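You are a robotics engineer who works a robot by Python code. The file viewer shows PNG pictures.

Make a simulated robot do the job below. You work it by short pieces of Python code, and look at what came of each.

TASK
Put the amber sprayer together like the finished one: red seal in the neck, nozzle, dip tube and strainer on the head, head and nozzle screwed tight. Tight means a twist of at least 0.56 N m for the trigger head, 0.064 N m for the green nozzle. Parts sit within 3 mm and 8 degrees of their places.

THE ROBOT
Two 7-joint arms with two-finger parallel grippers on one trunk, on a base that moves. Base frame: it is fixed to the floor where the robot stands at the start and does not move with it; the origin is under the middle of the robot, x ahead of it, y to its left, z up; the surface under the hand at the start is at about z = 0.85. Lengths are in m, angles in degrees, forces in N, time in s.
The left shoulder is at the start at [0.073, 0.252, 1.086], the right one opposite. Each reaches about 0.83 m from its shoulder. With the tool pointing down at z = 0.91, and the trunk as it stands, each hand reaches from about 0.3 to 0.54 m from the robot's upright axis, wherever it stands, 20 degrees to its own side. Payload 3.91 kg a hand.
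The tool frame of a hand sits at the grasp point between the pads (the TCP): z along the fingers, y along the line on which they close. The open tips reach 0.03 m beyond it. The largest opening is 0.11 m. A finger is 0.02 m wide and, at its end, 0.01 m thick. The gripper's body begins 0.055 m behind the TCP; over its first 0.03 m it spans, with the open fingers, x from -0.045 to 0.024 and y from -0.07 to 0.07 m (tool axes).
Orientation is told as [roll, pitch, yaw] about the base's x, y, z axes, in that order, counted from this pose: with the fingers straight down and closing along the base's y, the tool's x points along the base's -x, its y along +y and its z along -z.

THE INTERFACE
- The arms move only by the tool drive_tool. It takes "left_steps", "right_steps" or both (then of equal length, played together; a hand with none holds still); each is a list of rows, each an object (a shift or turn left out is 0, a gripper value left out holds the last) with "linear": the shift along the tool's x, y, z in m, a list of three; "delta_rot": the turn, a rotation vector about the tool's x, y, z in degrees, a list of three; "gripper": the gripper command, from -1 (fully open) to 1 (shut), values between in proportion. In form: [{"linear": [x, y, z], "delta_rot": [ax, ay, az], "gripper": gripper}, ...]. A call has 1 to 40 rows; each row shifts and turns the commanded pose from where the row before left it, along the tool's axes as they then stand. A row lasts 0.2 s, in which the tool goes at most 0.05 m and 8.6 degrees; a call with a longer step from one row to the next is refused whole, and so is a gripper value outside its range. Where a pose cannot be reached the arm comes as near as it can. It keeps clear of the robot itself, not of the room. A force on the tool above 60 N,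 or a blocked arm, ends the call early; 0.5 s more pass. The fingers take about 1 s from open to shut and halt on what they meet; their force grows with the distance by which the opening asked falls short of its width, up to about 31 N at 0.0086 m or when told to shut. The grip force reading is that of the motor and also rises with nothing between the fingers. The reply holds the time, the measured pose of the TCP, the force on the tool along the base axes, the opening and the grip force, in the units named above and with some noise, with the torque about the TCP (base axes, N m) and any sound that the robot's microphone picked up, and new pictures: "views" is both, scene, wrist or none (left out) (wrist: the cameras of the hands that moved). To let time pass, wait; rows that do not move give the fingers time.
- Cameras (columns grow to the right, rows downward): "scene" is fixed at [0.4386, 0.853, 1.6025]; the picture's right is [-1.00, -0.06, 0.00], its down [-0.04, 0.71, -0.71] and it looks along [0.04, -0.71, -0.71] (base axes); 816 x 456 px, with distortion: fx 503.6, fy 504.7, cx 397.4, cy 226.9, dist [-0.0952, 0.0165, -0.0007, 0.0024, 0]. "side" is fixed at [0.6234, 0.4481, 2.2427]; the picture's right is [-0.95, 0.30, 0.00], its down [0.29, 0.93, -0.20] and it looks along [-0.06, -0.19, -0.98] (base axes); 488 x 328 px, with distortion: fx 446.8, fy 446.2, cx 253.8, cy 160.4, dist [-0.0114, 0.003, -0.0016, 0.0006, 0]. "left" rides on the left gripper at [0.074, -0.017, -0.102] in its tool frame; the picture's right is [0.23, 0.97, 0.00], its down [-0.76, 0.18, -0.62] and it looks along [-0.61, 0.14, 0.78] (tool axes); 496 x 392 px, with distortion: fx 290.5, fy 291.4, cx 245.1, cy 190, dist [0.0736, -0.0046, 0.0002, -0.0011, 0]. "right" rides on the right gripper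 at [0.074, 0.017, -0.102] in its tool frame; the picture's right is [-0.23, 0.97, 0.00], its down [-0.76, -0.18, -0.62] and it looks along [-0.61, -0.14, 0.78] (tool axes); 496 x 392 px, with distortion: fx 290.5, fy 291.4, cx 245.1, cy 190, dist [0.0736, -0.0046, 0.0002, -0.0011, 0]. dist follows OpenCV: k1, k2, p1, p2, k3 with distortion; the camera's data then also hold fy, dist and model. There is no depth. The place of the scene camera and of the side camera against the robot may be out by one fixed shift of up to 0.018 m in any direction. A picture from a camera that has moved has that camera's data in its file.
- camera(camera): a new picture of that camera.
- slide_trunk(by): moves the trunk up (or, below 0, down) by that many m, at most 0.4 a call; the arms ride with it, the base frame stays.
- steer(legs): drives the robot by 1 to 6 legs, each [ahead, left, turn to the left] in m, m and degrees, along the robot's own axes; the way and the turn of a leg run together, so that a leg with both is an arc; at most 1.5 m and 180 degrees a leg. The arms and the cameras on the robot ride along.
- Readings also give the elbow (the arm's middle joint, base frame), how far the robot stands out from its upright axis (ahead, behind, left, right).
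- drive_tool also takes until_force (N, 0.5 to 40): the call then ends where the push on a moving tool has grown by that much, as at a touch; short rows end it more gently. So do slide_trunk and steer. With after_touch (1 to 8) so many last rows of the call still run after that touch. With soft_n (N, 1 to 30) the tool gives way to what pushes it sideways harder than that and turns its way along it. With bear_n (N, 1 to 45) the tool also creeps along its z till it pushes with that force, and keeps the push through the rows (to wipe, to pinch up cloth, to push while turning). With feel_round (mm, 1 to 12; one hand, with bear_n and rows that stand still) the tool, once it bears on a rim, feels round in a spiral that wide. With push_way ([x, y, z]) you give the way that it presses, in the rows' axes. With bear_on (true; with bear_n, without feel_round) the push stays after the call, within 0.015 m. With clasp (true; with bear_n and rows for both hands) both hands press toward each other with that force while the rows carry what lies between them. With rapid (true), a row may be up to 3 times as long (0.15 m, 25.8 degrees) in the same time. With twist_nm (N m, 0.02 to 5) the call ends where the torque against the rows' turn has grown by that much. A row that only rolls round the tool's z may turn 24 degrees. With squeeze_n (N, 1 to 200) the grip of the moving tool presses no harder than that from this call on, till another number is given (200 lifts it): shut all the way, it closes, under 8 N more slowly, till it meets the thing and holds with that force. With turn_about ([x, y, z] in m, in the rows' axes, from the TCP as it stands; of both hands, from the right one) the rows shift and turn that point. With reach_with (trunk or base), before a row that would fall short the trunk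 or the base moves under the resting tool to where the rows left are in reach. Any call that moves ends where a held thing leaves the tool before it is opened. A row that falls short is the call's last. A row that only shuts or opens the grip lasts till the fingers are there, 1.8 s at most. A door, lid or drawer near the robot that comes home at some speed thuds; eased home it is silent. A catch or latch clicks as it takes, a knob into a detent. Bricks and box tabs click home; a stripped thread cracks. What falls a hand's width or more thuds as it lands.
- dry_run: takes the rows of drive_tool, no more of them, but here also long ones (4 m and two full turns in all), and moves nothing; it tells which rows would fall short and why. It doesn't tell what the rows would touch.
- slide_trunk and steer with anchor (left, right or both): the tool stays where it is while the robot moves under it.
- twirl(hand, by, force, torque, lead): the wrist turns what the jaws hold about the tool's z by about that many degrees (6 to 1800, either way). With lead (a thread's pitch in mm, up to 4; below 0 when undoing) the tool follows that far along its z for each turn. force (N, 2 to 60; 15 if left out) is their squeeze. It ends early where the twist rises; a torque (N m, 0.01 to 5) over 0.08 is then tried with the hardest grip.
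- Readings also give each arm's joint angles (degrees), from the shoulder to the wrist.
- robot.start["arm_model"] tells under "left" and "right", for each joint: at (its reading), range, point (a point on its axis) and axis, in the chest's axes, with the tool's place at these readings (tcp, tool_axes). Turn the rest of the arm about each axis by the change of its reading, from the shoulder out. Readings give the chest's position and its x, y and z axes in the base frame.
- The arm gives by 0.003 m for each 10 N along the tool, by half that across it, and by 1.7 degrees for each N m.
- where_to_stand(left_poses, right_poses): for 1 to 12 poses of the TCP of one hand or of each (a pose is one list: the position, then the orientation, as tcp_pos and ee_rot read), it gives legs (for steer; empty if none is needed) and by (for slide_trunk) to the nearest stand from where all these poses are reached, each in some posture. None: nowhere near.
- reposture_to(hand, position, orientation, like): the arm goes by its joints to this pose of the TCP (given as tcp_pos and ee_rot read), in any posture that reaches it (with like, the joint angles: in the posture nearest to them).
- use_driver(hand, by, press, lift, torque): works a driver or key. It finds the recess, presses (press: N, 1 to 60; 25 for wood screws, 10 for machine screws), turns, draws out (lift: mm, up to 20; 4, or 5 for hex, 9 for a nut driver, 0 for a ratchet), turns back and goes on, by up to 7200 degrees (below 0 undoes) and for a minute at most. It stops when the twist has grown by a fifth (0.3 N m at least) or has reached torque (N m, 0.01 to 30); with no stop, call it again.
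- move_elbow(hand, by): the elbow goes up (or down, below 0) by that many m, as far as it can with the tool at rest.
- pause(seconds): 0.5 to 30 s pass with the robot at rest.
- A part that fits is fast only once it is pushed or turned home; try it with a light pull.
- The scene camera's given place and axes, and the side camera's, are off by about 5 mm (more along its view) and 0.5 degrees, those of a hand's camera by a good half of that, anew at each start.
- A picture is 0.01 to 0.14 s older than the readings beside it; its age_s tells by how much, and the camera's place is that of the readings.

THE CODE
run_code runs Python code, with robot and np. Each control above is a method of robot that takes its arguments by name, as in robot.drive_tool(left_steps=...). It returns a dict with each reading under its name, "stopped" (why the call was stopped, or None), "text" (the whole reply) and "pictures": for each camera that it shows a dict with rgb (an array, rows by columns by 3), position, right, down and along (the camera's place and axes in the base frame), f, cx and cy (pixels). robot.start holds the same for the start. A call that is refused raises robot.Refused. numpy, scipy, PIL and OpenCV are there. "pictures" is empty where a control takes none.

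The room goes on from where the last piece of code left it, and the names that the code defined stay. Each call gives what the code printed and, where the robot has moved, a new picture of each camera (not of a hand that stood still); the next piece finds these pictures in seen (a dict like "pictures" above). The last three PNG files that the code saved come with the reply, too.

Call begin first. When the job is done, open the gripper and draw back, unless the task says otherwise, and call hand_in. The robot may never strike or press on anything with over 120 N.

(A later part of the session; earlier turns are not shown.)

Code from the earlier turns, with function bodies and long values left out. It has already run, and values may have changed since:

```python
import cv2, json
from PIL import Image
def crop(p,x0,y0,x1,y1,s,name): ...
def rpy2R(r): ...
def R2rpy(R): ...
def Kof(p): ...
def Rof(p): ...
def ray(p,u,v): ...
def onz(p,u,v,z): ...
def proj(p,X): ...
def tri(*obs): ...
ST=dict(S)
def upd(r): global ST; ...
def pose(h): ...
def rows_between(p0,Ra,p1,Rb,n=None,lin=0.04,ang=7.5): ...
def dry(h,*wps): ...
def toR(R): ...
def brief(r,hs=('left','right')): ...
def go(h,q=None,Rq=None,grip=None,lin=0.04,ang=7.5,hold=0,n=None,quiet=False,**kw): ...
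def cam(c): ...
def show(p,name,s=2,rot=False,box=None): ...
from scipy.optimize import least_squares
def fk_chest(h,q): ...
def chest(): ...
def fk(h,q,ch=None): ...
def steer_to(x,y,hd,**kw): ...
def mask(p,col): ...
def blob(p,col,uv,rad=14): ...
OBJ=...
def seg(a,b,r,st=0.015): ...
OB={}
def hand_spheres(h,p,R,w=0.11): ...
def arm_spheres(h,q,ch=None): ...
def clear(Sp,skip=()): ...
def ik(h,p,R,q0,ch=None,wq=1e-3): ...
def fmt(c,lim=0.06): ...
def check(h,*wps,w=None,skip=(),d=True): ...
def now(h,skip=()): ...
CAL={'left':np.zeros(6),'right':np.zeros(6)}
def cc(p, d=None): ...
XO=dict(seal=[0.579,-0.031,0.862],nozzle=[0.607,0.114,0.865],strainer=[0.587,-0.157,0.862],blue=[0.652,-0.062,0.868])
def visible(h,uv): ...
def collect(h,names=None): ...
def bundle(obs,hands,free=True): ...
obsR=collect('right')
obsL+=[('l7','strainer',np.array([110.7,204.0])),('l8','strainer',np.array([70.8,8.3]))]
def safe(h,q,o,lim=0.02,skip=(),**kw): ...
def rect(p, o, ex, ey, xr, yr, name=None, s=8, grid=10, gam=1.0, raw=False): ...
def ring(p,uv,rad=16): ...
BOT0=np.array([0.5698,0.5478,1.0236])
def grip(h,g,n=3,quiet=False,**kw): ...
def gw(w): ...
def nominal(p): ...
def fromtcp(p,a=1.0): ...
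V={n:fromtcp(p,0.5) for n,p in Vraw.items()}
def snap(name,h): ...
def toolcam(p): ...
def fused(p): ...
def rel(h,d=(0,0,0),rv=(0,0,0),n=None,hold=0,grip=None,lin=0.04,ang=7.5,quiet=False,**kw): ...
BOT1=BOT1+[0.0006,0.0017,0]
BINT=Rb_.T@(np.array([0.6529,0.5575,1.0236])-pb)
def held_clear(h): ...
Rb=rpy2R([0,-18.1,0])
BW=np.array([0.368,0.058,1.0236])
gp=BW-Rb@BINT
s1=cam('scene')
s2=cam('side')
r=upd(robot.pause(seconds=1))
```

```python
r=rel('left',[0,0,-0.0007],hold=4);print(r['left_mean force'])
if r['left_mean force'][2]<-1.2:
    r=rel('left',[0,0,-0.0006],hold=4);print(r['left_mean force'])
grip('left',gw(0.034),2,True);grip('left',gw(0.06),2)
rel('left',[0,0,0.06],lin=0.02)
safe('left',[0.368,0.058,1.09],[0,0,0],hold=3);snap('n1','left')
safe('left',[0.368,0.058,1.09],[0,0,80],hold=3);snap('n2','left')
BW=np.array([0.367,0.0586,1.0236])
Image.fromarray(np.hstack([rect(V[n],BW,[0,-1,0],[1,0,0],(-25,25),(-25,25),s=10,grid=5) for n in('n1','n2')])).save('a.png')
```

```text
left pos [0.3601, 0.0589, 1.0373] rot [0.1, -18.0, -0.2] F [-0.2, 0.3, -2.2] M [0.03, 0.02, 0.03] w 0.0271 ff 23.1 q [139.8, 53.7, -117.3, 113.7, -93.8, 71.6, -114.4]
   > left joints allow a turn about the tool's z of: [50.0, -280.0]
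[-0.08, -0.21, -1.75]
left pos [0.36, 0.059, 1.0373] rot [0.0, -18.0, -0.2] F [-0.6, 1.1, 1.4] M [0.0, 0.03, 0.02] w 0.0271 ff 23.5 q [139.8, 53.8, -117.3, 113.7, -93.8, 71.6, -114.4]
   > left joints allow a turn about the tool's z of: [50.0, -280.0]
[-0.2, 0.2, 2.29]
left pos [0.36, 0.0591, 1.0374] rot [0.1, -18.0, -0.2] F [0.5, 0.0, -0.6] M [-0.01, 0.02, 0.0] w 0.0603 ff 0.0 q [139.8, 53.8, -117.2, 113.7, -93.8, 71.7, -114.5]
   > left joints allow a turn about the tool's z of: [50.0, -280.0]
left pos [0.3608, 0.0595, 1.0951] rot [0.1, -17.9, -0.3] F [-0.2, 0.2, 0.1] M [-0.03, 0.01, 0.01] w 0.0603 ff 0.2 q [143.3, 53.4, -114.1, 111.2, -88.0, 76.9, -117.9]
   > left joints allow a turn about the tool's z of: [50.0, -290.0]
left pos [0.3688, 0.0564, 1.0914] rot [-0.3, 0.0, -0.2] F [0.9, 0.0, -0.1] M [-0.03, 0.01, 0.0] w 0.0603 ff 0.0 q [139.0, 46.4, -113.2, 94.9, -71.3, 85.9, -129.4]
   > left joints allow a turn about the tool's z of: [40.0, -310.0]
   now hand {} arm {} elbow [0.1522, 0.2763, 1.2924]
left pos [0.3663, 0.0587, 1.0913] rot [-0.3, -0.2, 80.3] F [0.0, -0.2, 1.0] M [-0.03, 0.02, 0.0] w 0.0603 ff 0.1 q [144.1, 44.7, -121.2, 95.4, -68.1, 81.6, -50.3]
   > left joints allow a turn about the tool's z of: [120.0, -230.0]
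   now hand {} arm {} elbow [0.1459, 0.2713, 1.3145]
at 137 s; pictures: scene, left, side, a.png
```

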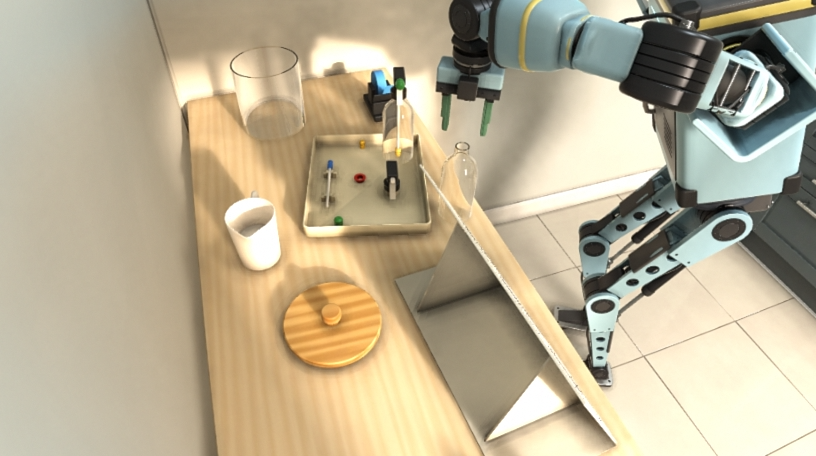

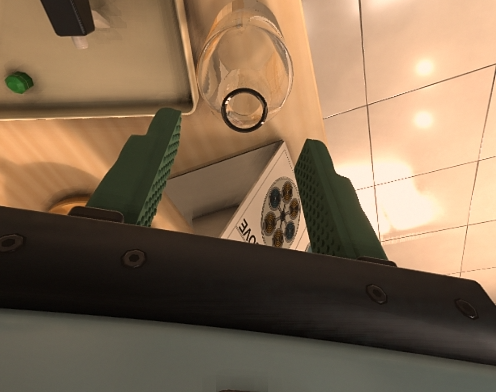

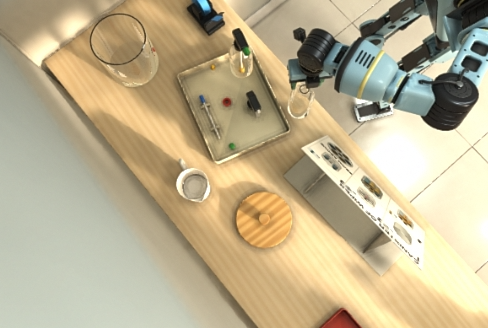

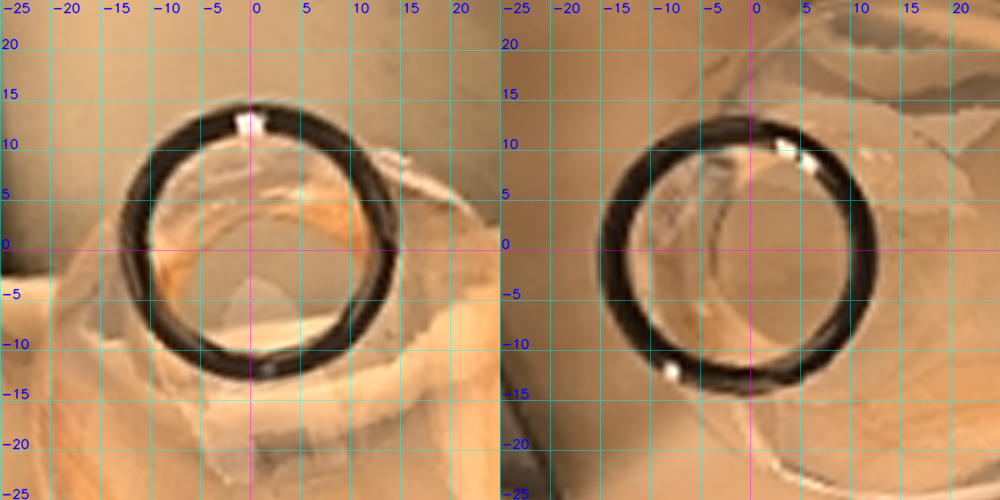

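```python
OB['bottle']=np.array(seg([*BW[:2],0.88],[*BW[:2],0.97],0.036)+seg([*BW[:2],0.99],[*BW[:2],1.01],0.015))
W=[([0.37,0.058,1.11],[0,0,140]),([0.36,0.06,1.085],[0,0,190]),([0.375,0.05,1.13],[0,10,230]),([0.37,0.058,1.09],[0,0,160]),([0.37,0.06,1.08],[0,0,110]),([0.36,0.04,1.085],[0,-15,50]),([0.35,0.08,1.085],[-15,-10,10]),([0.365,0.04,1.085],[15,-10,-20]),([0.32,0.06,1.08],[0,-25,0]),([0.37,0.06,1.16],[0,0,0])]
check('left',*W)
```

```text
  to [0.37  0.058 1.11 ] hand {'bottle': 0.05} arm {} q [ 150.   42. -128.   94.  -62.   80.    7.] err 0.0 0.0 elbow [0.14 0.26 1.34]
  to [0.36  0.06  1.085] hand {'bottle': 0.04} arm {} q [ 153.   40. -136.   98.  -60.   73.   56.] err 0.0 0.0 elbow [0.14 0.26 1.35]
  to [0.375 0.05  1.13 ] hand {'bottle': 0.054} arm {} q [ 160.   33. -140.   96.  -61.   73.   98.] err 0.0 0.0 elbow [0.13 0.22 1.39]
  to [0.37  0.058 1.09 ] hand {'bottle': 0.045} arm {} q [ 149.   41. -130.   95.  -63.   77.   27.] err 0.0 0.0 elbow [0.14 0.26 1.34]
  to [0.37 0.06 1.08] hand {'bottle': 0.035} arm {} q [ 144.   44. -123.   95.  -68.   80.  -21.] err 0.0 0.0 elbow [0.15 0.27 1.31]
  to [0.36  0.04  1.085] hand {'bottle': 0.037} arm {} q [ 145.   40. -122.  104.  -81.   82.  -67.] err 0.0 0.0 elbow [0.16 0.25 1.33]
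  to [0.35  0.08  1.085] hand {'bottle': 0.039} arm {} q [ 143.   62. -116.  110.  -77.   69. -120.] err 0.0 0.0 elbow [0.09 0.34 1.27]
  to [0.365 0.04  1.085] hand {'bottle': 0.041} arm {} q [ 143.   43. -118.  107.  -87.   82. -133.] err 0.0 0.0 elbow [0.15 0.26 1.31]
  to [0.32 0.06 1.08] hand {'bottle': 0.042} arm {} q [ 145.   59. -117.  126.  -99.   74. -106.] err 0.0 0.0 elbow [0.1  0.33 1.29]
  to [0.37 0.06 1.16] hand {} arm {} q [ 144.   45. -110.   90.  -67.   94. -132.] err 0.0 0.0 elbow [0.15 0.27 1.32]
  dry: every row is in reach
at 137 s; pictures: scene, side
```

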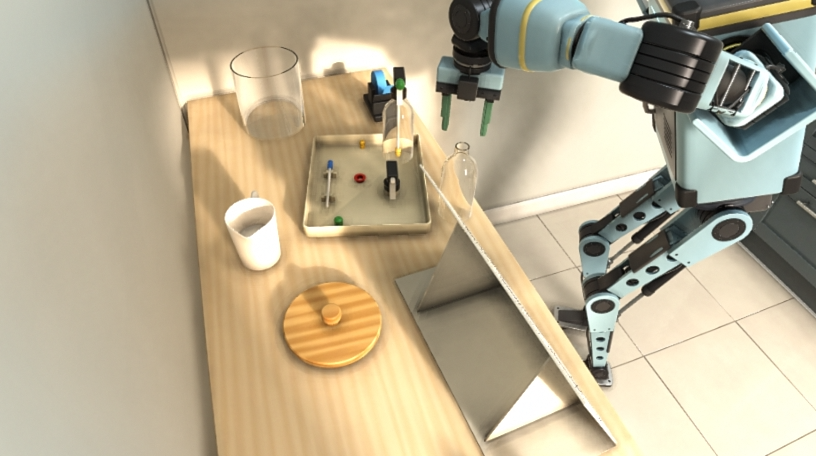

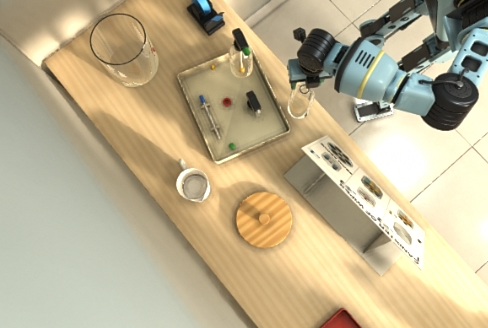

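```python
grip('left',-1,1,True)
for i,(q,o) in enumerate(W):
    safe('left',q,o,hold=3,quiet=True);snap('n%d'%(i+3),'left')
def rimfit(p,c0,r0=12.5):
    s=10;c=np.zeros(2)
    im=rect(p,c0,[1,0,0],[0,1,0],(-25,25),(-25,25),s=s,grid=0).astype(np.float32).mean(2)
    rr=r0
    for it,wd in enumerate((4.5,2.5,2.0)):
        P_=[]
        for a in np.radians(np.arange(0,360,5)):
            rs=np.arange(rr-wd,rr+wd,0.1);x=c[0]+rs*np.cos(a);y=c[1]+rs*np.sin(a)
            v=cv2.remap(im,((x+25)*s).astype(np.float32)[None],((25-y)*s).astype(np.float32)[None],cv2.INTER_LINEAR)[0]
            hi=min(v[:4].mean(),v[-4:].mean());lo=v.min()
            if hi-lo<25: continue
            w=np.clip((hi+lo)/2-v,0,None)>0;rm=rs[w].mean();P_.append(c+rm*np.array([np.cos(a),np.sin(a)]))
        P_=np.array(P_)
        f=least_squares(lambda x:np.linalg.norm(P_-x[:2],axis=1)-x[2],[*c,rr],loss='cauchy',f_scale=0.15);c=f.x[:2];rr=f.x[2]
    return np.array(c0)+np.r_[c,0]/1000,rr,np.median(np.abs(f.fun)),len(P_)
obsN=[]
for i in range(1,13):
    n='n%d'%i;X,rr,e,k=rimfit(V[n],BW);print(n,(X-BW)*1000,round(rr,2),round(e,2),k,proj(cc(V[n]),X));obsN.append((n,'neck',proj(cc(V[n]),X)))
for n,c0,k in [('b1',BOT0,'neck0'),('b2',BOT0,'neck0'),('b5',BOT1,'neck1'),('b6',BOT1,'neck1')]:
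    X,rr,e,kk=rimfit(V[n],c0);print(n,(X-c0)*1000,round(rr,2),round(e,2),kk);obsN.append((n,k,proj(cc(V[n]),X)))
```

```text
now hand {} arm {} elbow [0.1461, 0.2678, 1.3266]
   now hand {'bottle': 0.057} arm {} elbow [0.1411, 0.2733, 1.3161]
   now hand {} arm {} elbow [0.1478, 0.2533, 1.3321]
   now hand {'bottle': 0.059} arm {} elbow [0.1526, 0.2763, 1.2899]
   now hand {'bottle': 0.053} arm {} elbow [0.1565, 0.2814, 1.2736]
   now hand {'bottle': 0.054} arm {} elbow [0.165, 0.2615, 1.2859]
   now hand {'bottle': 0.059} arm {} elbow [0.0978, 0.3482, 1.2456]
   now hand {'bottle': 0.058} arm {} elbow [0.1616, 0.2695, 1.2894]
   now hand {} arm {} elbow [0.1047, 0.3396, 1.2597]
   now hand {} arm {} elbow [0.1536, 0.2703, 1.3018]
n1 [ 0.7086 -0.8556  0.    ] 12.48 0.06 72 [246.4325 109.6517]
n2 [-0.5031  1.1523  0.    ] 12.5 0.05 72 [243.8577 110.9135]
n3 [-1.051   1.8383  0.    ] 12.49 0.06 72 [244.6942 104.5814]
n4 [-1.4642 -0.0648  0.    ] 12.49 0.11 72 [245.9336 106.5456]
n5 [-1.2589  0.4834  0.    ] 12.51 0.1 72 [223.3518 110.1925]
n6 [-2.015   1.5322  0.    ] 12.48 0.06 72 [240.4697 119.5254]
n7 [-0.688   0.8054  0.    ] 12.45 0.06 72 [248.3375 120.8926]
n8 [0.6853 0.5894 0.    ] 12.45 0.09 70 [252.1097 117.6566]
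n9 [1.049  0.0324 0.    ] 12.47 0.08 71 [229.2308 112.9517]
n10 [ 0.857  -1.3767  0.    ] 12.46 0.07 72 [250.1769  90.8131]
n11 [ 1.6141 -0.2377  0.    ] 12.51 0.15 56 [232.4072 134.5374]
n12 [ 1.1436 -0.0988  0.    ] 12.49 0.11 72 [243.5852  67.2468]
b1 [0.7608 0.8481 0.    ] 12.45 0.07 71
b2 [0.9006 0.7995 0.    ] 12.48 0.07 72
b5 [-0.065  -0.0319  0.    ] 12.5 0.07 72
b6 [-0.3169 -0.6807  0.    ] 12.37 0.15 72
at 159 s; pictures: scene, left, side
```

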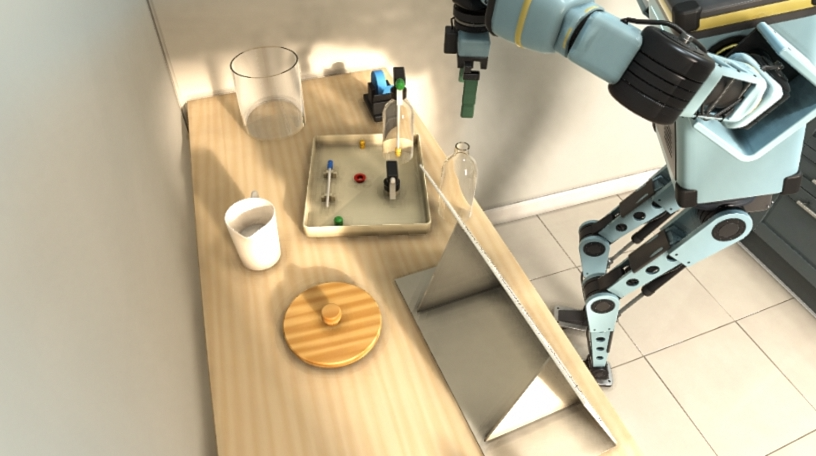

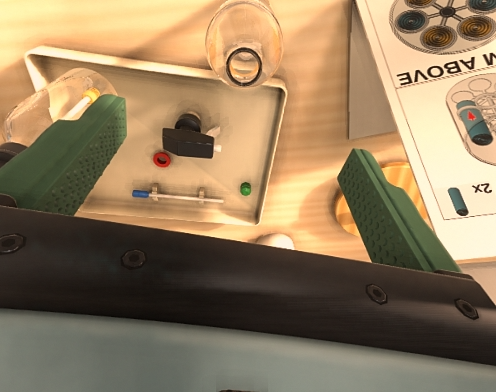

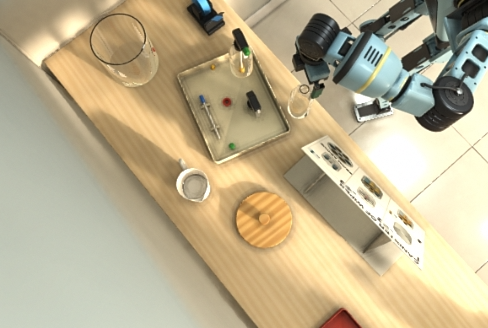

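```python
XO.update(neck=BW.copy(),neck0=BOT0.copy(),neck1=BOT1.copy())
obsN+=[(n,'neck0',np.array(uv)) for n,uv in [('ls',(290.7,184.0)),('l0',(290.4,173.5)),('l1',(287.0,152.1)),('l2',(454.7,101.3))]]
def pj(Rc,o,p,X):
    c=Rc.T@(X-o);x,y=c[0]/c[2],c[1]/c[2];k1,k2,p1,p2,_=p['dist'];r2=x*x+y*y;f=1+k1*r2+k2*r2*r2
    return np.array([(x*f+2*p1*x*y+p2*(r2+2*x*x))*p['f']+p['cx'],(y*f+p1*(r2+2*y*y)+2*p2*x*y)*p['fy']+p['cy']])
def bundle2(obs):
    hands=['left','right'];ks=sorted(set(o[1] for o in obs));ns=sorted(set(o[0] for o in obs));n0=12+3*len(ks)
    base={}
    for n in ns:
        U,_,Vt=np.linalg.svd(Rof(V[n]).T);base[n]=(U@Vt,V[n]['position'])
    sig=np.array([0.2 if o[1].startswith('neck') else 0.6 for o in obs])
    def f(x):
        x=x*1e-3;cams={}
        for i,n in enumerate(ns):
            d=x[6*hands.index(V[n]['hand']):][:6]+x[n0+6*i:n0+6*i+6];Rc,o=base[n]
            cams[n]=(Rc@cv2.Rodrigues(d[3:])[0],o+Rc@d[:3])
        r=np.array([pj(*cams[n],V[n],x[12+3*ks.index(k):][:3])-b for n,k,b in obs])/sig[:,None]
        return np.r_[r.ravel(),x[:12]/np.tile([.004]*3+[.006]*3,2),x[n0:]/np.tile([.00045]*3+[.0012]*3,len(ns))]
    x0=np.r_[CAL['left'],CAL['right'],np.concatenate([XO[k] for k in ks]),np.zeros(6*len(ns))]*1e3
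    s=least_squares(f,x0,loss='soft_l1',f_scale=2,max_nfev=25);x=s.x*1e-3
    sd_=np.sqrt(np.diag(np.linalg.inv(s.jac.T@s.jac)))
    print('cost',s.cost,len(obs)*2,'sd',sd_[:n0].round(2))
    return dict(left=x[:6],right=x[6:12]),{k:x[12+3*i:15+3*i] for i,k in enumerate(ks)}
for n in('n12','n11','n9','n8','n1','l9'):
    for k in('seal','nozzle','blue'):
        uv=proj(cc(V[n]),XO[k])
        if visible('left',uv) and 130<uv[0]<330:
            b=blob(V[n],OBJ[k][0],uv,16)
            if b is not None: print(n,k,(b-uv).round(1))
c,X=bundle2(obsR+obsL+obsN);print(c,X)
```

```text
n12 seal [ 0.2 -0.1]
n12 nozzle [ 0.3 -0. ]
n11 seal [-6.9 -1.6]
n11 nozzle [0.3 0.7]
n11 blue [ 0.3 -0.3]
n9 seal [-4.5  2.1]
n9 nozzle [0.2 0.4]
n9 blue [ 0.4 -0.4]
l9 seal [-0.3 -0.2]
l9 nozzle [-0.2 -0.2]
l9 blue [ 0.1 -0.7]
cost 36.63422296951502 170 sd [0.32 0.64 0.93 1.71 1.35 1.42 1.2  1.21 0.91 2.72 2.73 2.13 0.74 0.71
 1.55 0.19 0.17 0.83 0.69 0.62 1.78 1.53 1.   2.   0.53 0.37 1.45 0.48
 0.56 1.53 0.66 1.28 1.78]
{'left': array([ 0.0013, -0.0014,  0.005 , -0.0073, -0.0003, -0.0005]), 'right': array([ 0.0016,  0.0019,  0.0017, -0.0026,  0.0058, -0.0037])} {'blue': array([ 0.6536, -0.0574,  0.8714]), 'neck': array([0.3665, 0.0587, 1.024 ]), 'neck0': array([0.5699, 0.5489, 1.0224]), 'neck1': array([0.653 , 0.5588, 1.0217]), 'nozzle': array([0.6087, 0.1169, 0.8667]), 'seal': array([ 0.5818, -0.0279,  0.8615]), 'strainer': array([ 0.5914, -0.1549,  0.8617])}
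at 159 s; pictures: none, as the robot has not moved
```

```python
CAL.update(c);XO.update(X);BW=np.array([0.3665,0.0587,1.0238])
ims=[rect(V[n],[0.505,0.01,0.938],[0,-1,0],[1,0,0],(-65,45),(-30,30),s=4.5,gam=0.55) for n in('r9','r5','l6','r1','n12','r10')]
Image.fromarray(np.vstack([np.hstack(ims[0:2]),np.hstack(ims[2:4]),np.hstack(ims[4:6])])).save('a.png')
ims=[rect(V[n],[0.50,-0.128,1.085],[0,-1,0],[1,0,0],(-70,40),(-30,30),s=4.5,gam=0.55) for n in('r0','r1','r10','l10')]
Image.fromarray(np.vstack([np.hstack(ims[0:2]),np.hstack(ims[2:4])])).save('b.png')
```

```text
at 159 s; pictures: a.png, b.png
```

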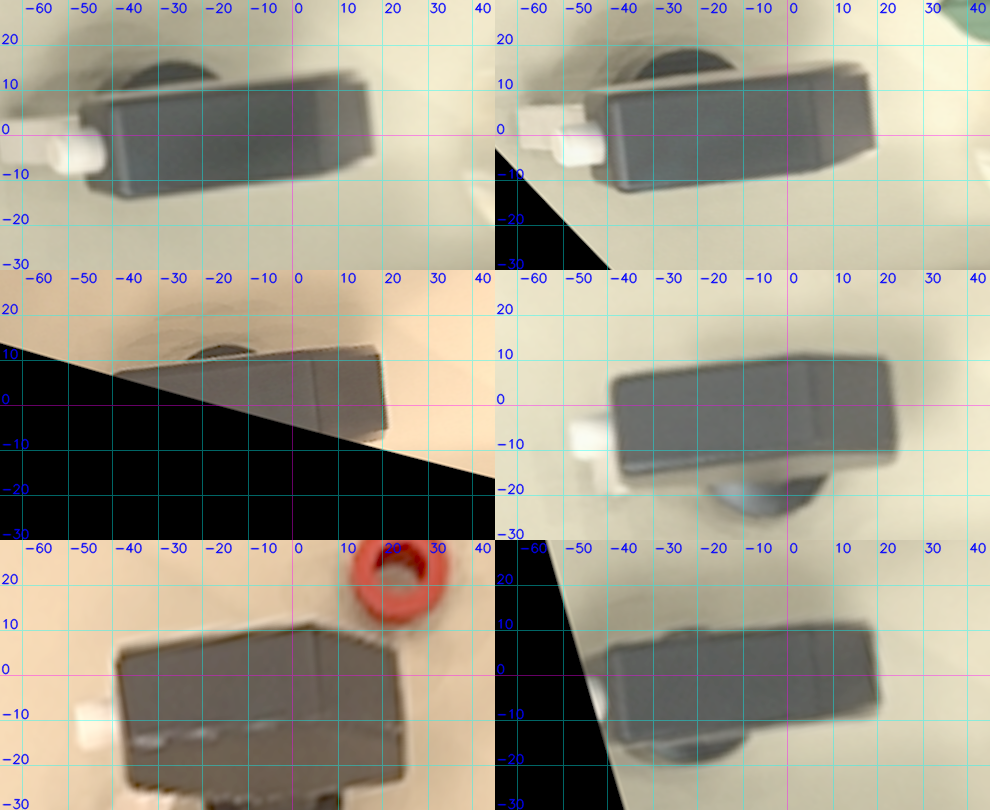

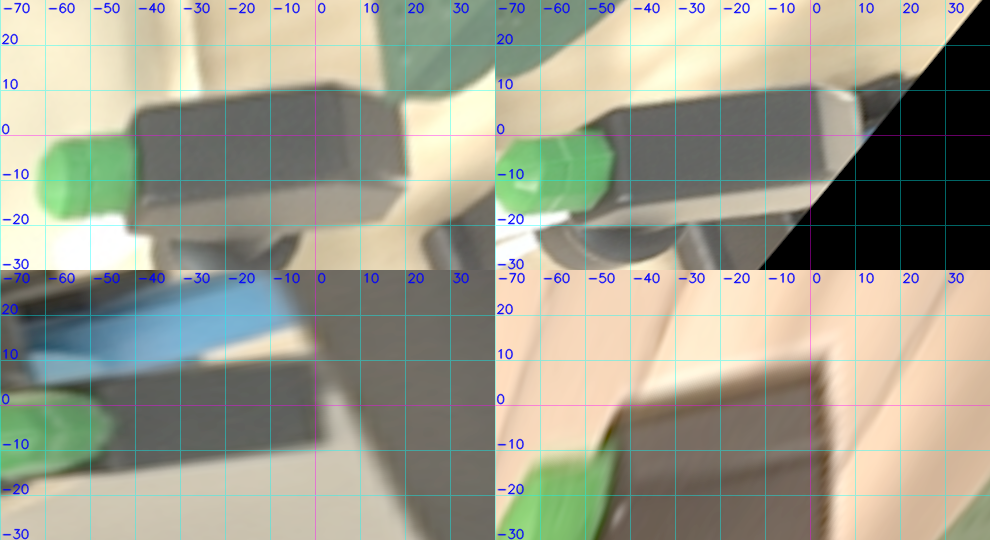

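```python
hd=np.array([np.cos(np.radians(96)),np.sin(np.radians(96)),0]);ez=np.array([0,0,1.])
def head_spheres(c):   # c: axis point at the collar's lower edge
    c=np.array(c);L=seg(c+ez*0.01,c+ez*0.012,0.02)+seg(c+ez*0.02,c+ez*0.04,0.011,0.008)
    L+=seg(c+ez*0.056-hd*0.002,c+ez*0.056+hd*0.03,0.014,0.006)+seg(c+ez*0.046-hd*0.022,c+ez*0.046,0.014,0.006)+seg(c+ez*0.056+hd*0.03,c+ez*0.056+hd*0.052,0.01,0.006)+seg(c+ez*0.04+hd*0.03,c+ez*0.005+hd*0.04,0.008,0.006)
    return L
HC=np.array([0.5053,0.0105,0.8715]);FC=np.array([0.500,-0.127,1.019])
OB['head']=np.array(head_spheres(HC))
OB['fin']=np.array(head_spheres(FC)+seg([*FC[:2],0.87],[*FC[:2],0.975],0.036,0.01))
def hand_spheres(h,p,R,w=0.11):
    sy=-1 if h=='left' else 1
    L=[]
    for s in(-1,1):
        L+=[[x,s*(w/2+0.005),z,0.006] for z in (0.024,0.012,0) for x in(-0.005,0.005)]
        L+=[[0,s*(w/2+0.009),z,0.012] for z in (-0.01,-0.025,-0.04,-0.05)]
    L+=[[x,y,-0.068,0.014] for x in(-0.012,0.012) for y in np.linspace(-0.058,0.058,9)]
    L+=[[-0.032,y,z,0.016] for y in(-0.015,0,0.015) for z in(-0.07,-0.09,-0.11)]
    L+=[[0,y,-0.095,0.028] for y in np.linspace(-0.042,0.042,5)]
    L+=[[0,0,-0.14,0.042],[0,0,-0.19,0.052],[0.082,sy*0.019,-0.112,0.022],[0.05,sy*0.01,-0.13,0.012]]
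    L=np.array(L);return np.c_[L[:,:3]@R.T+p,L[:,3]]
def arm_spheres(h,q,ch=None):
    p,R,pts,ax=fk(h,q,ch);a,b=pts[3],pts[5]
    return np.array(seg(pts[1],a,0.062,0.03)+seg(a,b,0.052,0.03)+seg(a+(b-a)*0.55,a+(b-a)*0.7,0.068,0.02))
for yaw in range(-45,300,15):
    print(yaw,fmt(clear(hand_spheres('left',np.array([0.5818,-0.0279,0.89]),rpy2R([0,0,yaw]),0.045),('table',))))
safe('left',[0.33,0.08,1.20],[0,0,20])
r=steer_to(0.08,-0.20,-6);now('left');now('right')
```

```text
-45 {'table': 0.01, 'fin': 0.02, 'head': 0.038}
-30 {'table': 0.01, 'fin': 0.019, 'head': 0.04}
-15 {'table': 0.01, 'fin': 0.022, 'head': 0.046}
0 {'table': 0.01, 'fin': 0.016, 'head': 0.044}
15 {'fin': 0.002, 'table': 0.01, 'head': 0.032}
30 {'fin': -0.004, 'table': 0.01, 'head': 0.02}
45 {'fin': -0.004, 'table': 0.01, 'head': 0.013}
60 {'fin': 0.008, 'table': 0.01, 'head': 0.013}
75 {'table': 0.01, 'head': 0.012, 'fin': 0.027}
90 {'table': 0.01, 'head': 0.015, 'fin': 0.037}
105 {'table': 0.01, 'head': 0.02, 'fin': 0.028}
120 {'table': 0.01, 'fin': 0.021, 'head': 0.029}
135 {'table': 0.01, 'fin': 0.02, 'head': 0.029}
150 {'table': 0.01, 'fin': 0.019, 'head': 0.029}
165 {'table': 0.01, 'fin': 0.022, 'head': 0.031}
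180 {'table': 0.01, 'head': 0.029, 'fin': 0.031}
195 {'table': 0.01, 'head': 0.029, 'fin': 0.037}
210 {'table': 0.01, 'head': 0.02, 'fin': 0.037}
225 {'table': 0.01, 'head': 0.013, 'fin': 0.037}
240 {'table': 0.01, 'head': 0.013, 'fin': 0.037}
255 {'table': 0.01, 'head': 0.012, 'fin': 0.037}
270 {'table': 0.01, 'head': 0.015, 'fin': 0.037}
285 {'table': 0.01, 'head': 0.02, 'fin': 0.028}
left pos [0.3284, 0.0806, 1.1976] rot [0.0, -0.4, 19.9] F [-0.7, 0.6, -0.2] M [0.02, 0.0, 0.0] w 0.1101 ff 0.1 q [144.9, 51.0, -102.1, 96.5, -67.8, 101.8, -107.8]
   > left joints allow a turn about the tool's z of: [60.0, -290.0]
   now hand {} arm {} elbow [0.125, 0.2998, 1.3137]
t: 162.1
left_tcp_pos: [0.5806, 0.0398, 1.1982]
left_ee_rot: [0.0, -0.3, 19.7]
left_force: [-0.4, -0.3, 0.1]
left_moment: [0.0, -0.02, 0.05]
left_grip_width: 0.1101
left_finger_force: 0.0
left_joint angles: [144.9, 51.0, -102.1, 96.4, -67.7, 101.9, -107.9]
left_elbow: [0.3782, 0.2604, 1.3135]
right_tcp_pos: [0.4993, -0.2899, 1.2853]
right_ee_rot: [1.5, -21.7, -34.8]
right_force: [-0.6, 0.4, -0.2]
right_moment: [0.02, 0.02, 0.0]
right_grip_width: 0.1099
right_finger_force: 0.1
right_joint angles: [140.5, 12.9, -76.1, 93.1, -80.9, 113.9, -71.6]
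right_elbow: [0.3737, -0.5329, 1.3572]
trunk travel left (down, up): [-0.447, 0.068]
robot x, y, heading: [0.0749, -0.2009, -6.5]
stands out: [0.526, 0.28, 0.565, 0.363]
chest position: [0.105, -0.2046, 1.1965]
chest axes: [[0.9265, -0.1108, -0.3596], [0.1187, 0.9929, 0.0], [0.3571, -0.0427, 0.9331]]
   now hand {} arm {} elbow [0.3782, 0.2604, 1.3135]
   now hand {} arm {'sidewall': 0.057} elbow [0.3737, -0.5329, 1.3572]
at 162 s; pictures: scene, right, left, side
```

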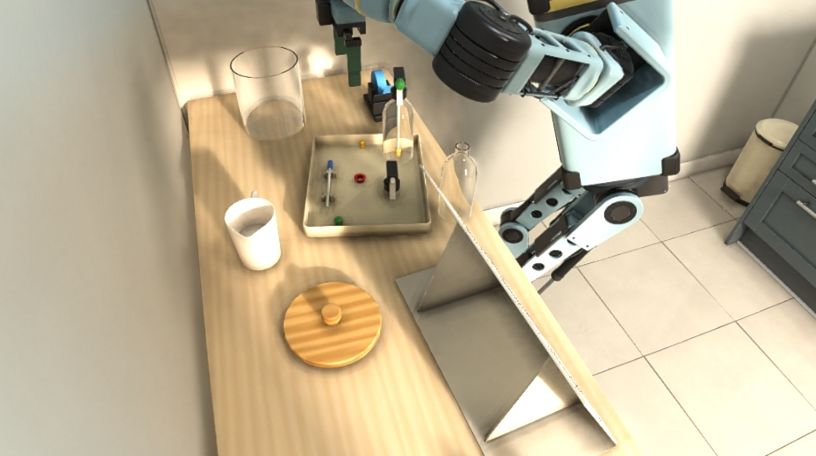

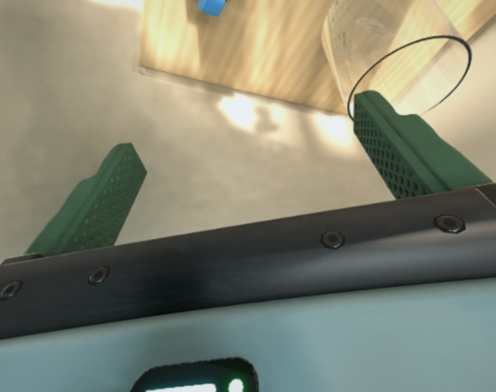

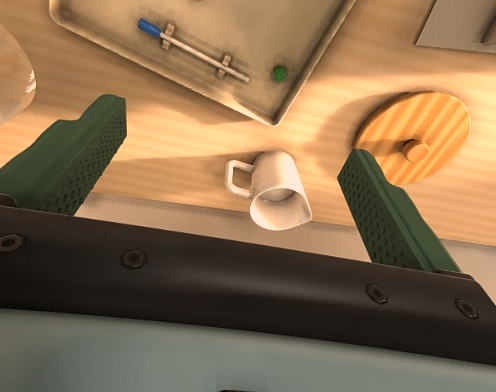

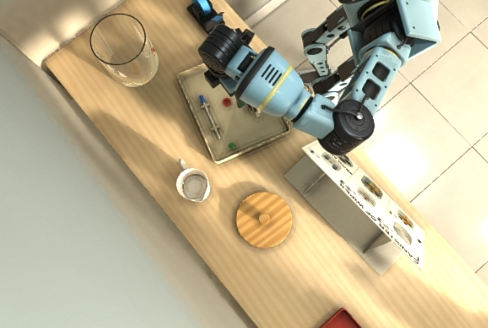

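```python
grip('left',gw(0.045),1,True)
safe('left',[0.585,0.0,1.18],[0,0,100],quiet=True)
safe('left',[0.585,-0.02,1.16],[0,0,186])
check('left',([0.582,-0.028,1.05],[0,0,186]),([0.582,-0.028,0.96],[0,0,186]),([0.582,-0.028,0.885],[0,0,186]))
```

```text
now hand {} arm {} elbow [0.3859, 0.2349, 1.3338]
left pos [0.5837, -0.0197, 1.161] rot [-0.1, 0.0, -174.2] F [-0.2, 0.3, -0.3] M [0.01, -0.04, -0.02] w 0.0447 ff 0.1 q [150.2, 42.1, -116.3, 98.3, -62.0, 88.2, 61.8]
   > left joints allow a turn about the tool's z of: [240.0, -120.0]
   now hand {} arm {} elbow [0.3912, 0.2212, 1.3461]
  to [ 0.582 -0.028  1.05 ] hand {'fin': 0.052} arm {} q [ 141.   42. -121.  105.  -71.   76.   67.] err 0.0 0.0 elbow [0.41 0.22 1.31]
  to [ 0.582 -0.028  0.96 ] hand {'fin': 0.038, 'head': 0.05} arm {} q [ 132.   41. -125.  105.  -79.   66.   70.] err 0.0 0.0 elbow [0.43 0.21 1.27]
  to [ 0.582 -0.028  0.885] hand {'table': 0.005, 'head': 0.026, 'fin': 0.036} arm {'fin': 0.037, 'card': 0.043} q [ 124.   38. -128.  102.  -85.   59.   72.] err 0.0 0.0 elbow [0.45 0.2  1.23]
  dry: every row is in reach
at 170 s; pictures: scene, left, side
```

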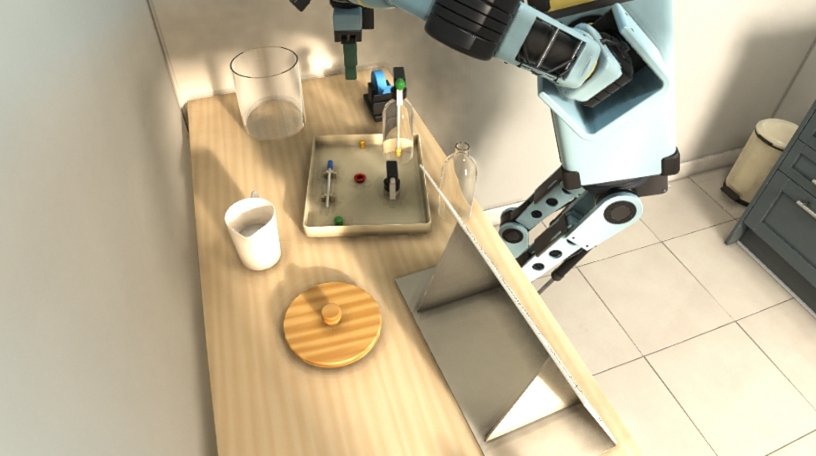

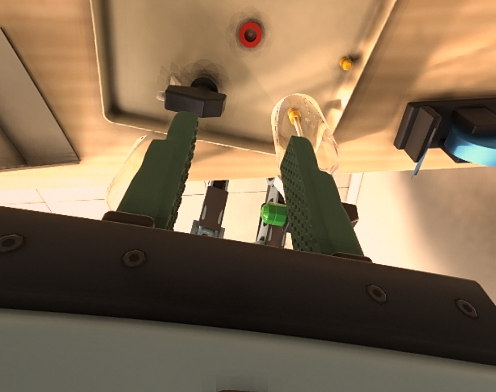

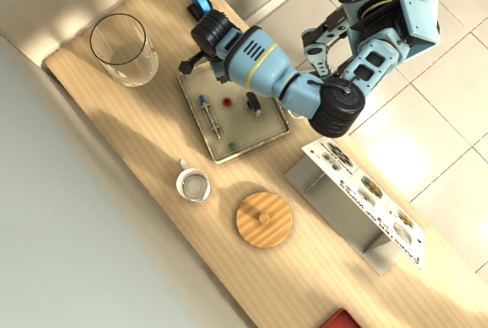

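```python
def elbow_up(h,by=0.04):
    r=upd(robot.move_elbow(hand=h,by=by));print('   elbow',ST[h+'_elbow'],ST[h+'_joint angles'],r['stopped']);return r
snap('s0','left')
safe('left',[0.582,-0.028,1.05],[0,0,186],hold=2);snap('s1','left');elbow_up('left')
safe('left',[0.582,-0.028,0.97],[0,0,186],hold=2,lin=0.025);snap('s2','left');elbow_up('left',0.03)
safe('left',[0.582,-0.028,0.915],[0,0,186],hold=3,lin=0.02);snap('s3','left')
SE=np.array([0.5818,-0.0279,0.865])
Image.fromarray(np.hstack([rect(V[n],SE,[0,-1,0],[1,0,0],(-20,20),(-20,20),s=10,grid=5) for n in('s1','s2','s3')])).save('a.png')
```

```text
left pos [0.5836, -0.0284, 1.0508] rot [0.0, 0.0, -174.1] F [0.5, -0.1, -0.2] M [0.0, 0.05, 0.0] w 0.0447 ff 0.0 q [140.9, 42.5, -121.0, 105.1, -71.1, 75.6, 67.0]
   > left joints allow a turn about the tool's z of: [240.0, -110.0]
   now hand {'fin': 0.054} arm {} elbow [0.4109, 0.2196, 1.3043]
   elbow [0.4034, 0.1969, 1.3503] [150.1, 37.0, -134.5, 105.1, -63.2, 66.6, 63.0] None
left pos [0.5837, -0.0294, 0.9685] rot [0.2, -0.1, -173.6] F [-0.9, 0.5, 0.9] M [0.01, -0.01, 0.01] w 0.0447 ff 0.1 q [134.8, 41.7, -124.9, 105.9, -77.7, 67.4, 69.8]
   > left joints allow a turn about the tool's z of: [240.0, -110.0]
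   now hand {'fin': 0.039, 'head': 0.053} arm {} elbow [0.4302, 0.2154, 1.2698]
   elbow [0.4293, 0.1991, 1.2991] [140.1, 37.7, -133.9, 105.6, -72.6, 60.8, 67.9] None
left pos [0.5811, -0.0292, 0.9144] rot [-0.1, -0.1, -174.0] F [0.5, 0.7, -1.1] M [-0.02, 0.0, -0.02] w 0.0447 ff 0.0 q [129.3, 40.3, -127.0, 105.2, -83.0, 62.3, 71.7]
   > left joints allow a turn about the tool's z of: [240.0, -100.0]
   now hand {'table': 0.034, 'fin': 0.035, 'head': 0.044} arm {'fin': 0.04, 'card': 0.051} elbow [0.4394, 0.2109, 1.2479]
at 176 s; pictures: scene, left, side, a.png
```

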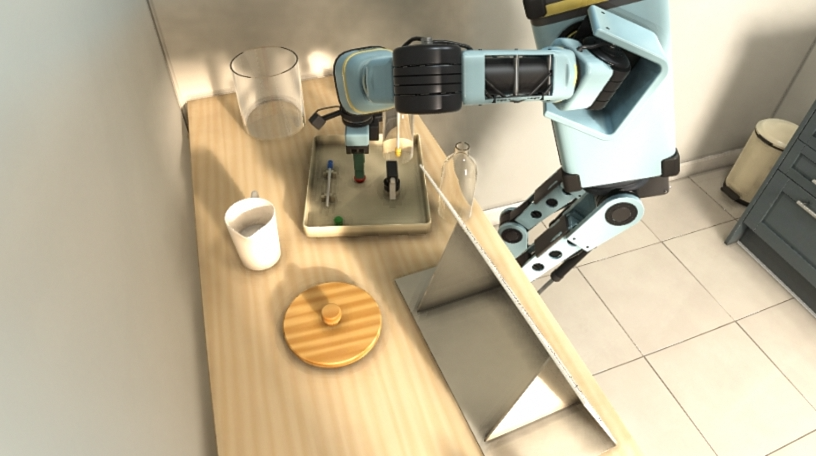

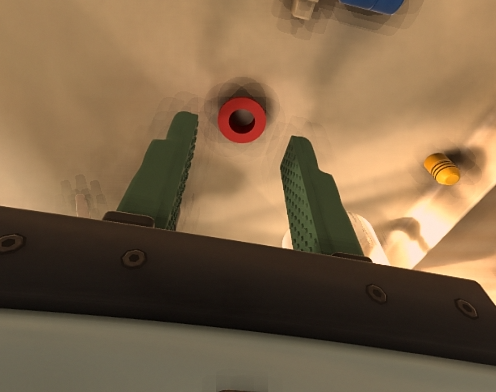

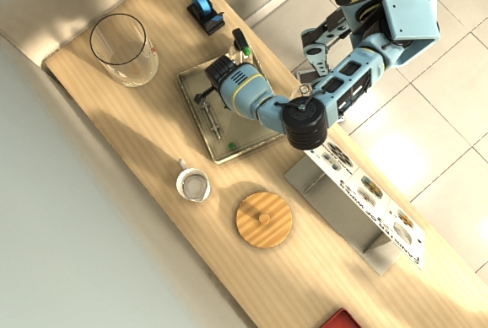

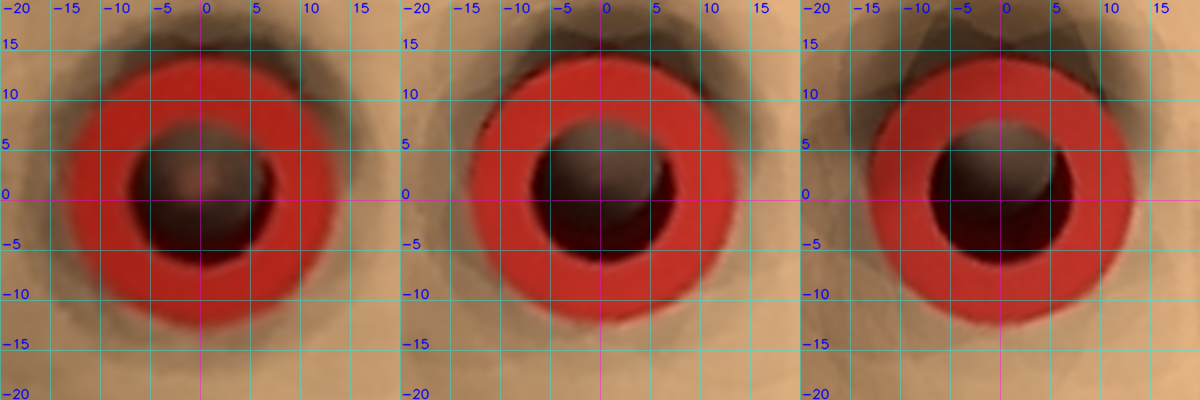

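```python
SE=np.array([0.5827,-0.0281,0.865])
pf,Rf=fused(V['s3']);print(pf,R2rpy(Rf))
elbow_up('left',0.03)
rel('left',[SE[0]-pf[0],SE[1]-pf[1],0.891-pf[2]],lin=0.008,until_force=3);now('left')
r=rel('left',[0,0,-0.010],lin=0.001,until_force=2.5)
snap('s4','left');print(fused(V['s4'])[0])
rect(V['s4'],SE,[0,-1,0],[1,0,0],(-30,30),(-20,20),'a.png',s=10,grid=5)
```

```text
[ 0.5803 -0.0284  0.9147] [  -0.0622   -0.0792 -173.9972]
   elbow [0.4463, 0.1915, 1.2704] [134.6, 36.2, -135.7, 105.0, -77.9, 55.7, 70.3] None
left pos [0.5833, -0.0269, 0.8893] rot [-0.1, -0.1, -174.0] F [-0.2, 0.0, 0.2] M [0.03, -0.01, 0.0] w 0.0447 ff 0.1 q [130.6, 37.4, -132.8, 103.9, -81.8, 56.5, 71.3]
   > left joints allow a turn about the tool's z of: [240.0, -100.0]
   now hand {'table': 0.009, 'head': 0.03, 'fin': 0.038} arm {'fin': 0.038, 'card': 0.055} elbow [0.449, 0.1973, 1.2465]
left pos [0.5821, -0.0277, 0.8835] rot [-0.1, -0.1, -174.0] F [-0.4, -0.4, -0.7] M [-0.01, 0.0, -0.01] w 0.0447 ff 0.1 q [122.9, 40.4, -124.6, 102.8, -87.2, 61.6, 71.9]
STOPPED stopped in row 11 (left hand): the force on the tool changed by as much as was asked; the commanded pose now lies on the row's line, as far along as the tool got
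   > left joints allow a turn about the tool's z of: [240.0, -100.0]
   > stopped in row 11 (left hand): the force on the tool changed by as much as was asked; the commanded pose now lies on the row's line, as far along as the tool got
[ 0.5824 -0.0264  0.8841]
at 181 s; pictures: scene, left, side, a.png
```

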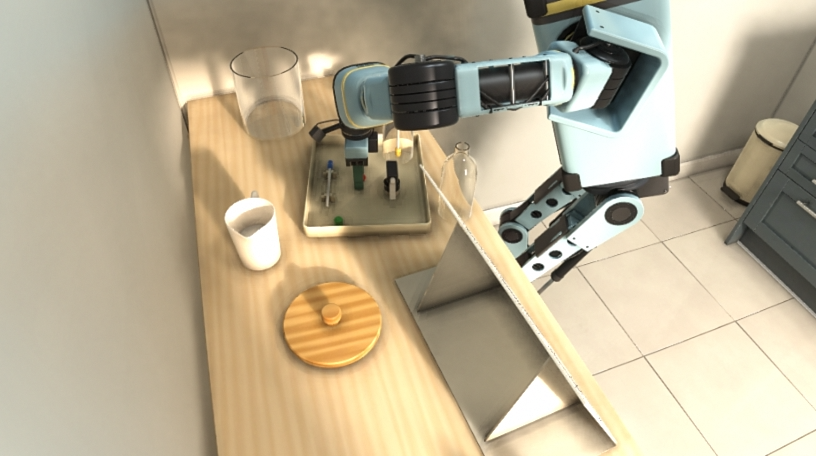

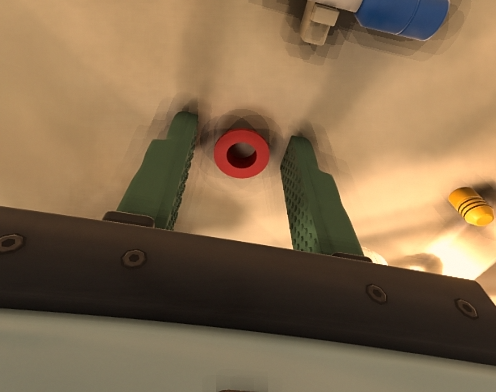

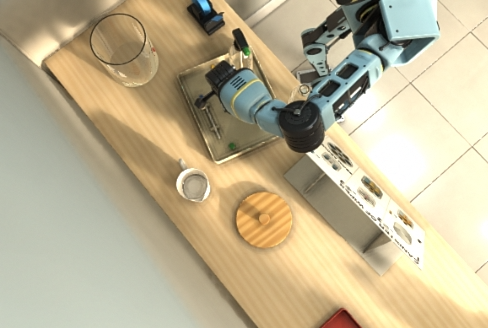

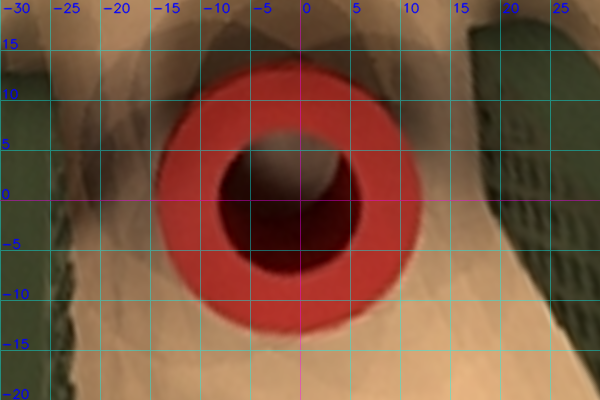

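```python
now('left')
rel('left',[0.0002,-0.0006,0.005],n=1)
elbow_up('left',0.03)
grip('left',gw(0.033),1,True)
grip('left',1,2,squeeze_n=12)
snap('s5','left')
rel('left',[0,0,0.03],lin=0.015,hold=2);now('left')
snap('s6','left')
ims=[rect(toolcam(V[n]),[0,0,0.0245],[0,1,0],[-1,0,0],(-25,25),(-20,20),s=10,grid=5) for n in('s5','s6')]
Image.fromarray(np.hstack(ims)).save('a.png')
```

```text
now hand {'table': 0.003, 'head': 0.025, 'fin': 0.036} arm {'card': 0.028, 'fin': 0.039} elbow [0.4421, 0.2095, 1.2187]
left pos [0.5829, -0.0273, 0.8882] rot [-0.1, -0.1, -174.0] F [0.0, 0.6, -0.1] M [0.01, -0.01, -0.02] w 0.0447 ff 0.0 q [123.4, 40.5, -124.3, 103.2, -86.9, 62.1, 72.1]
   > left joints allow a turn about the tool's z of: [240.0, -100.0]
   elbow [0.4493, 0.1902, 1.247] [131.0, 36.6, -134.3, 103.8, -81.1, 55.2, 71.3] None
left pos [0.5819, -0.0284, 0.8883] rot [-0.1, -0.1, -174.0] F [-0.5, 0.4, -0.9] M [0.0, 0.02, -0.01] w 0.0263 ff 12.2 q [131.0, 36.6, -134.3, 103.8, -81.2, 55.2, 71.3]
   > left joints allow a turn about the tool's z of: [240.0, -100.0]
left pos [0.5819, -0.0288, 0.9191] rot [-0.1, -0.1, -174.0] F [-0.2, 0.0, 0.0] M [-0.01, 0.0, 0.03] w 0.0263 ff 12.3 q [129.2, 39.4, -128.5, 104.3, -81.9, 61.1, 70.8]
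   > left joints allow a turn about the tool's z of: [240.0, -100.0]
   now hand {'fin': 0.036, 'table': 0.039, 'head': 0.047} arm {'fin': 0.044} elbow [0.438, 0.203, 1.2553]
at 186 s; pictures: scene, left, side, a.png
```

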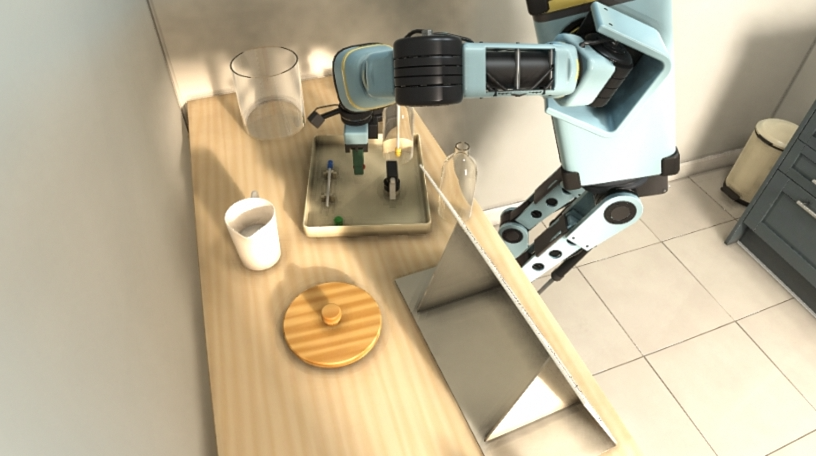

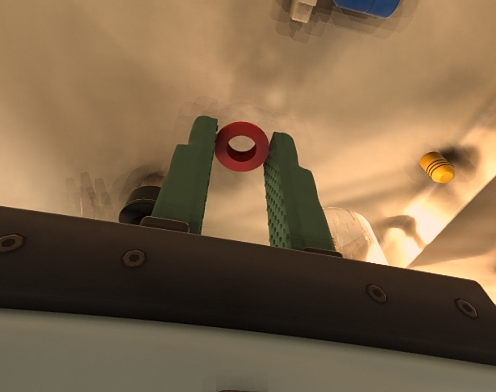

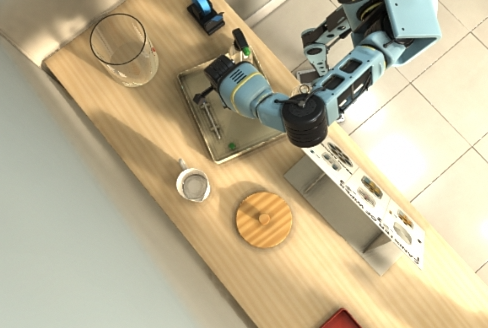

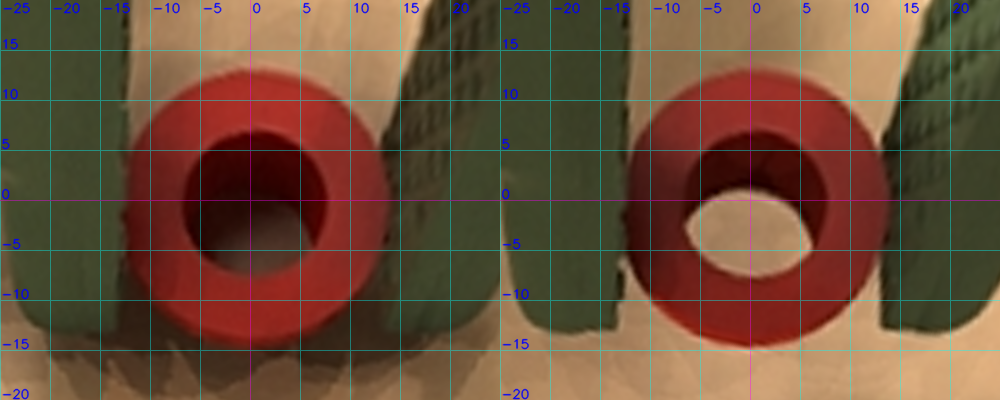

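```python
safe('left',[0.582,-0.028,1.0],[0,0,186],lin=0.03,quiet=True)
safe('left',[0.575,0.02,1.16],[0,0,186],quiet=True)
safe('left',[0.57,0.03,1.16],[0,0,100],quiet=True)
r=steer_to(-0.14,-0.17,-6.5);now('left')
safe('left',[BW[0],BW[1],1.075],[0,0,90],hold=3,lin=0.02)
snap('s7','left');print(fused(V['s7'])[0])
rect(V['s7'],BW,[0,-1,0],[1,0,0],(-30,30),(-30,30),'a.png',s=10,grid=5)
```

```text
now hand {'fin': 0.038} arm {} elbow [0.423, 0.2255, 1.2782]
   now hand {} arm {} elbow [0.3756, 0.2541, 1.3272]
   now hand {} arm {} elbow [0.3764, 0.2693, 1.2991]
t: 193.4
left_tcp_pos: [0.3573, 0.0628, 1.1604]
left_ee_rot: [-0.2, 0.2, 100.3]
left_force: [-0.1, 0.2, 0.6]
left_moment: [0.01, 0.01, 0.04]
left_grip_width: 0.0263
left_finger_force: 12.7
left_joint angles: [143.3, 52.9, -104.6, 102.8, -69.0, 96.7, -24.2]
left_elbow: [0.1632, 0.2983, 1.3018]
right_tcp_pos: [0.2854, -0.2569, 1.2854]
right_ee_rot: [1.5, -21.8, -34.8]
right_force: [0.2, -0.1, 0.6]
right_moment: [0.0, 0.03, -0.02]
right_grip_width: 0.1099
right_finger_force: 0.1
right_joint angles: [141.0, 13.0, -76.8, 93.0, -80.5, 113.3, -71.7]
right_elbow: [0.1575, -0.5028, 1.3597]
trunk travel left (down, up): [-0.447, 0.068]
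robot x, y, heading: [-0.1382, -0.1624, -6.8]
stands out: [0.524, 0.28, 0.574, 0.363]
chest position: [-0.1073, -0.1738, 1.1963]
chest axes: [[0.9266, -0.1107, -0.3594], [0.1186, 0.9929, 0.0], [0.3568, -0.0426, 0.9332]]
   now hand {} arm {} elbow [0.1632, 0.2983, 1.3018]
left pos [0.3678, 0.0589, 1.0751] rot [-0.1, 0.0, 90.2] F [-0.6, -0.5, 0.3] M [0.0, 0.01, 0.0] w 0.0263 ff 12.2 q [134.1, 53.6, -107.4, 106.0, -76.6, 87.8, -32.9]
   > left joints allow a turn about the tool's z of: [140.0, -210.0]
   now hand {'bottle': 0.024} arm {} elbow [0.1754, 0.2993, 1.2686]
[0.3683 0.0597 1.075 ]
at 195 s; pictures: scene, right, left, side, a.png
```

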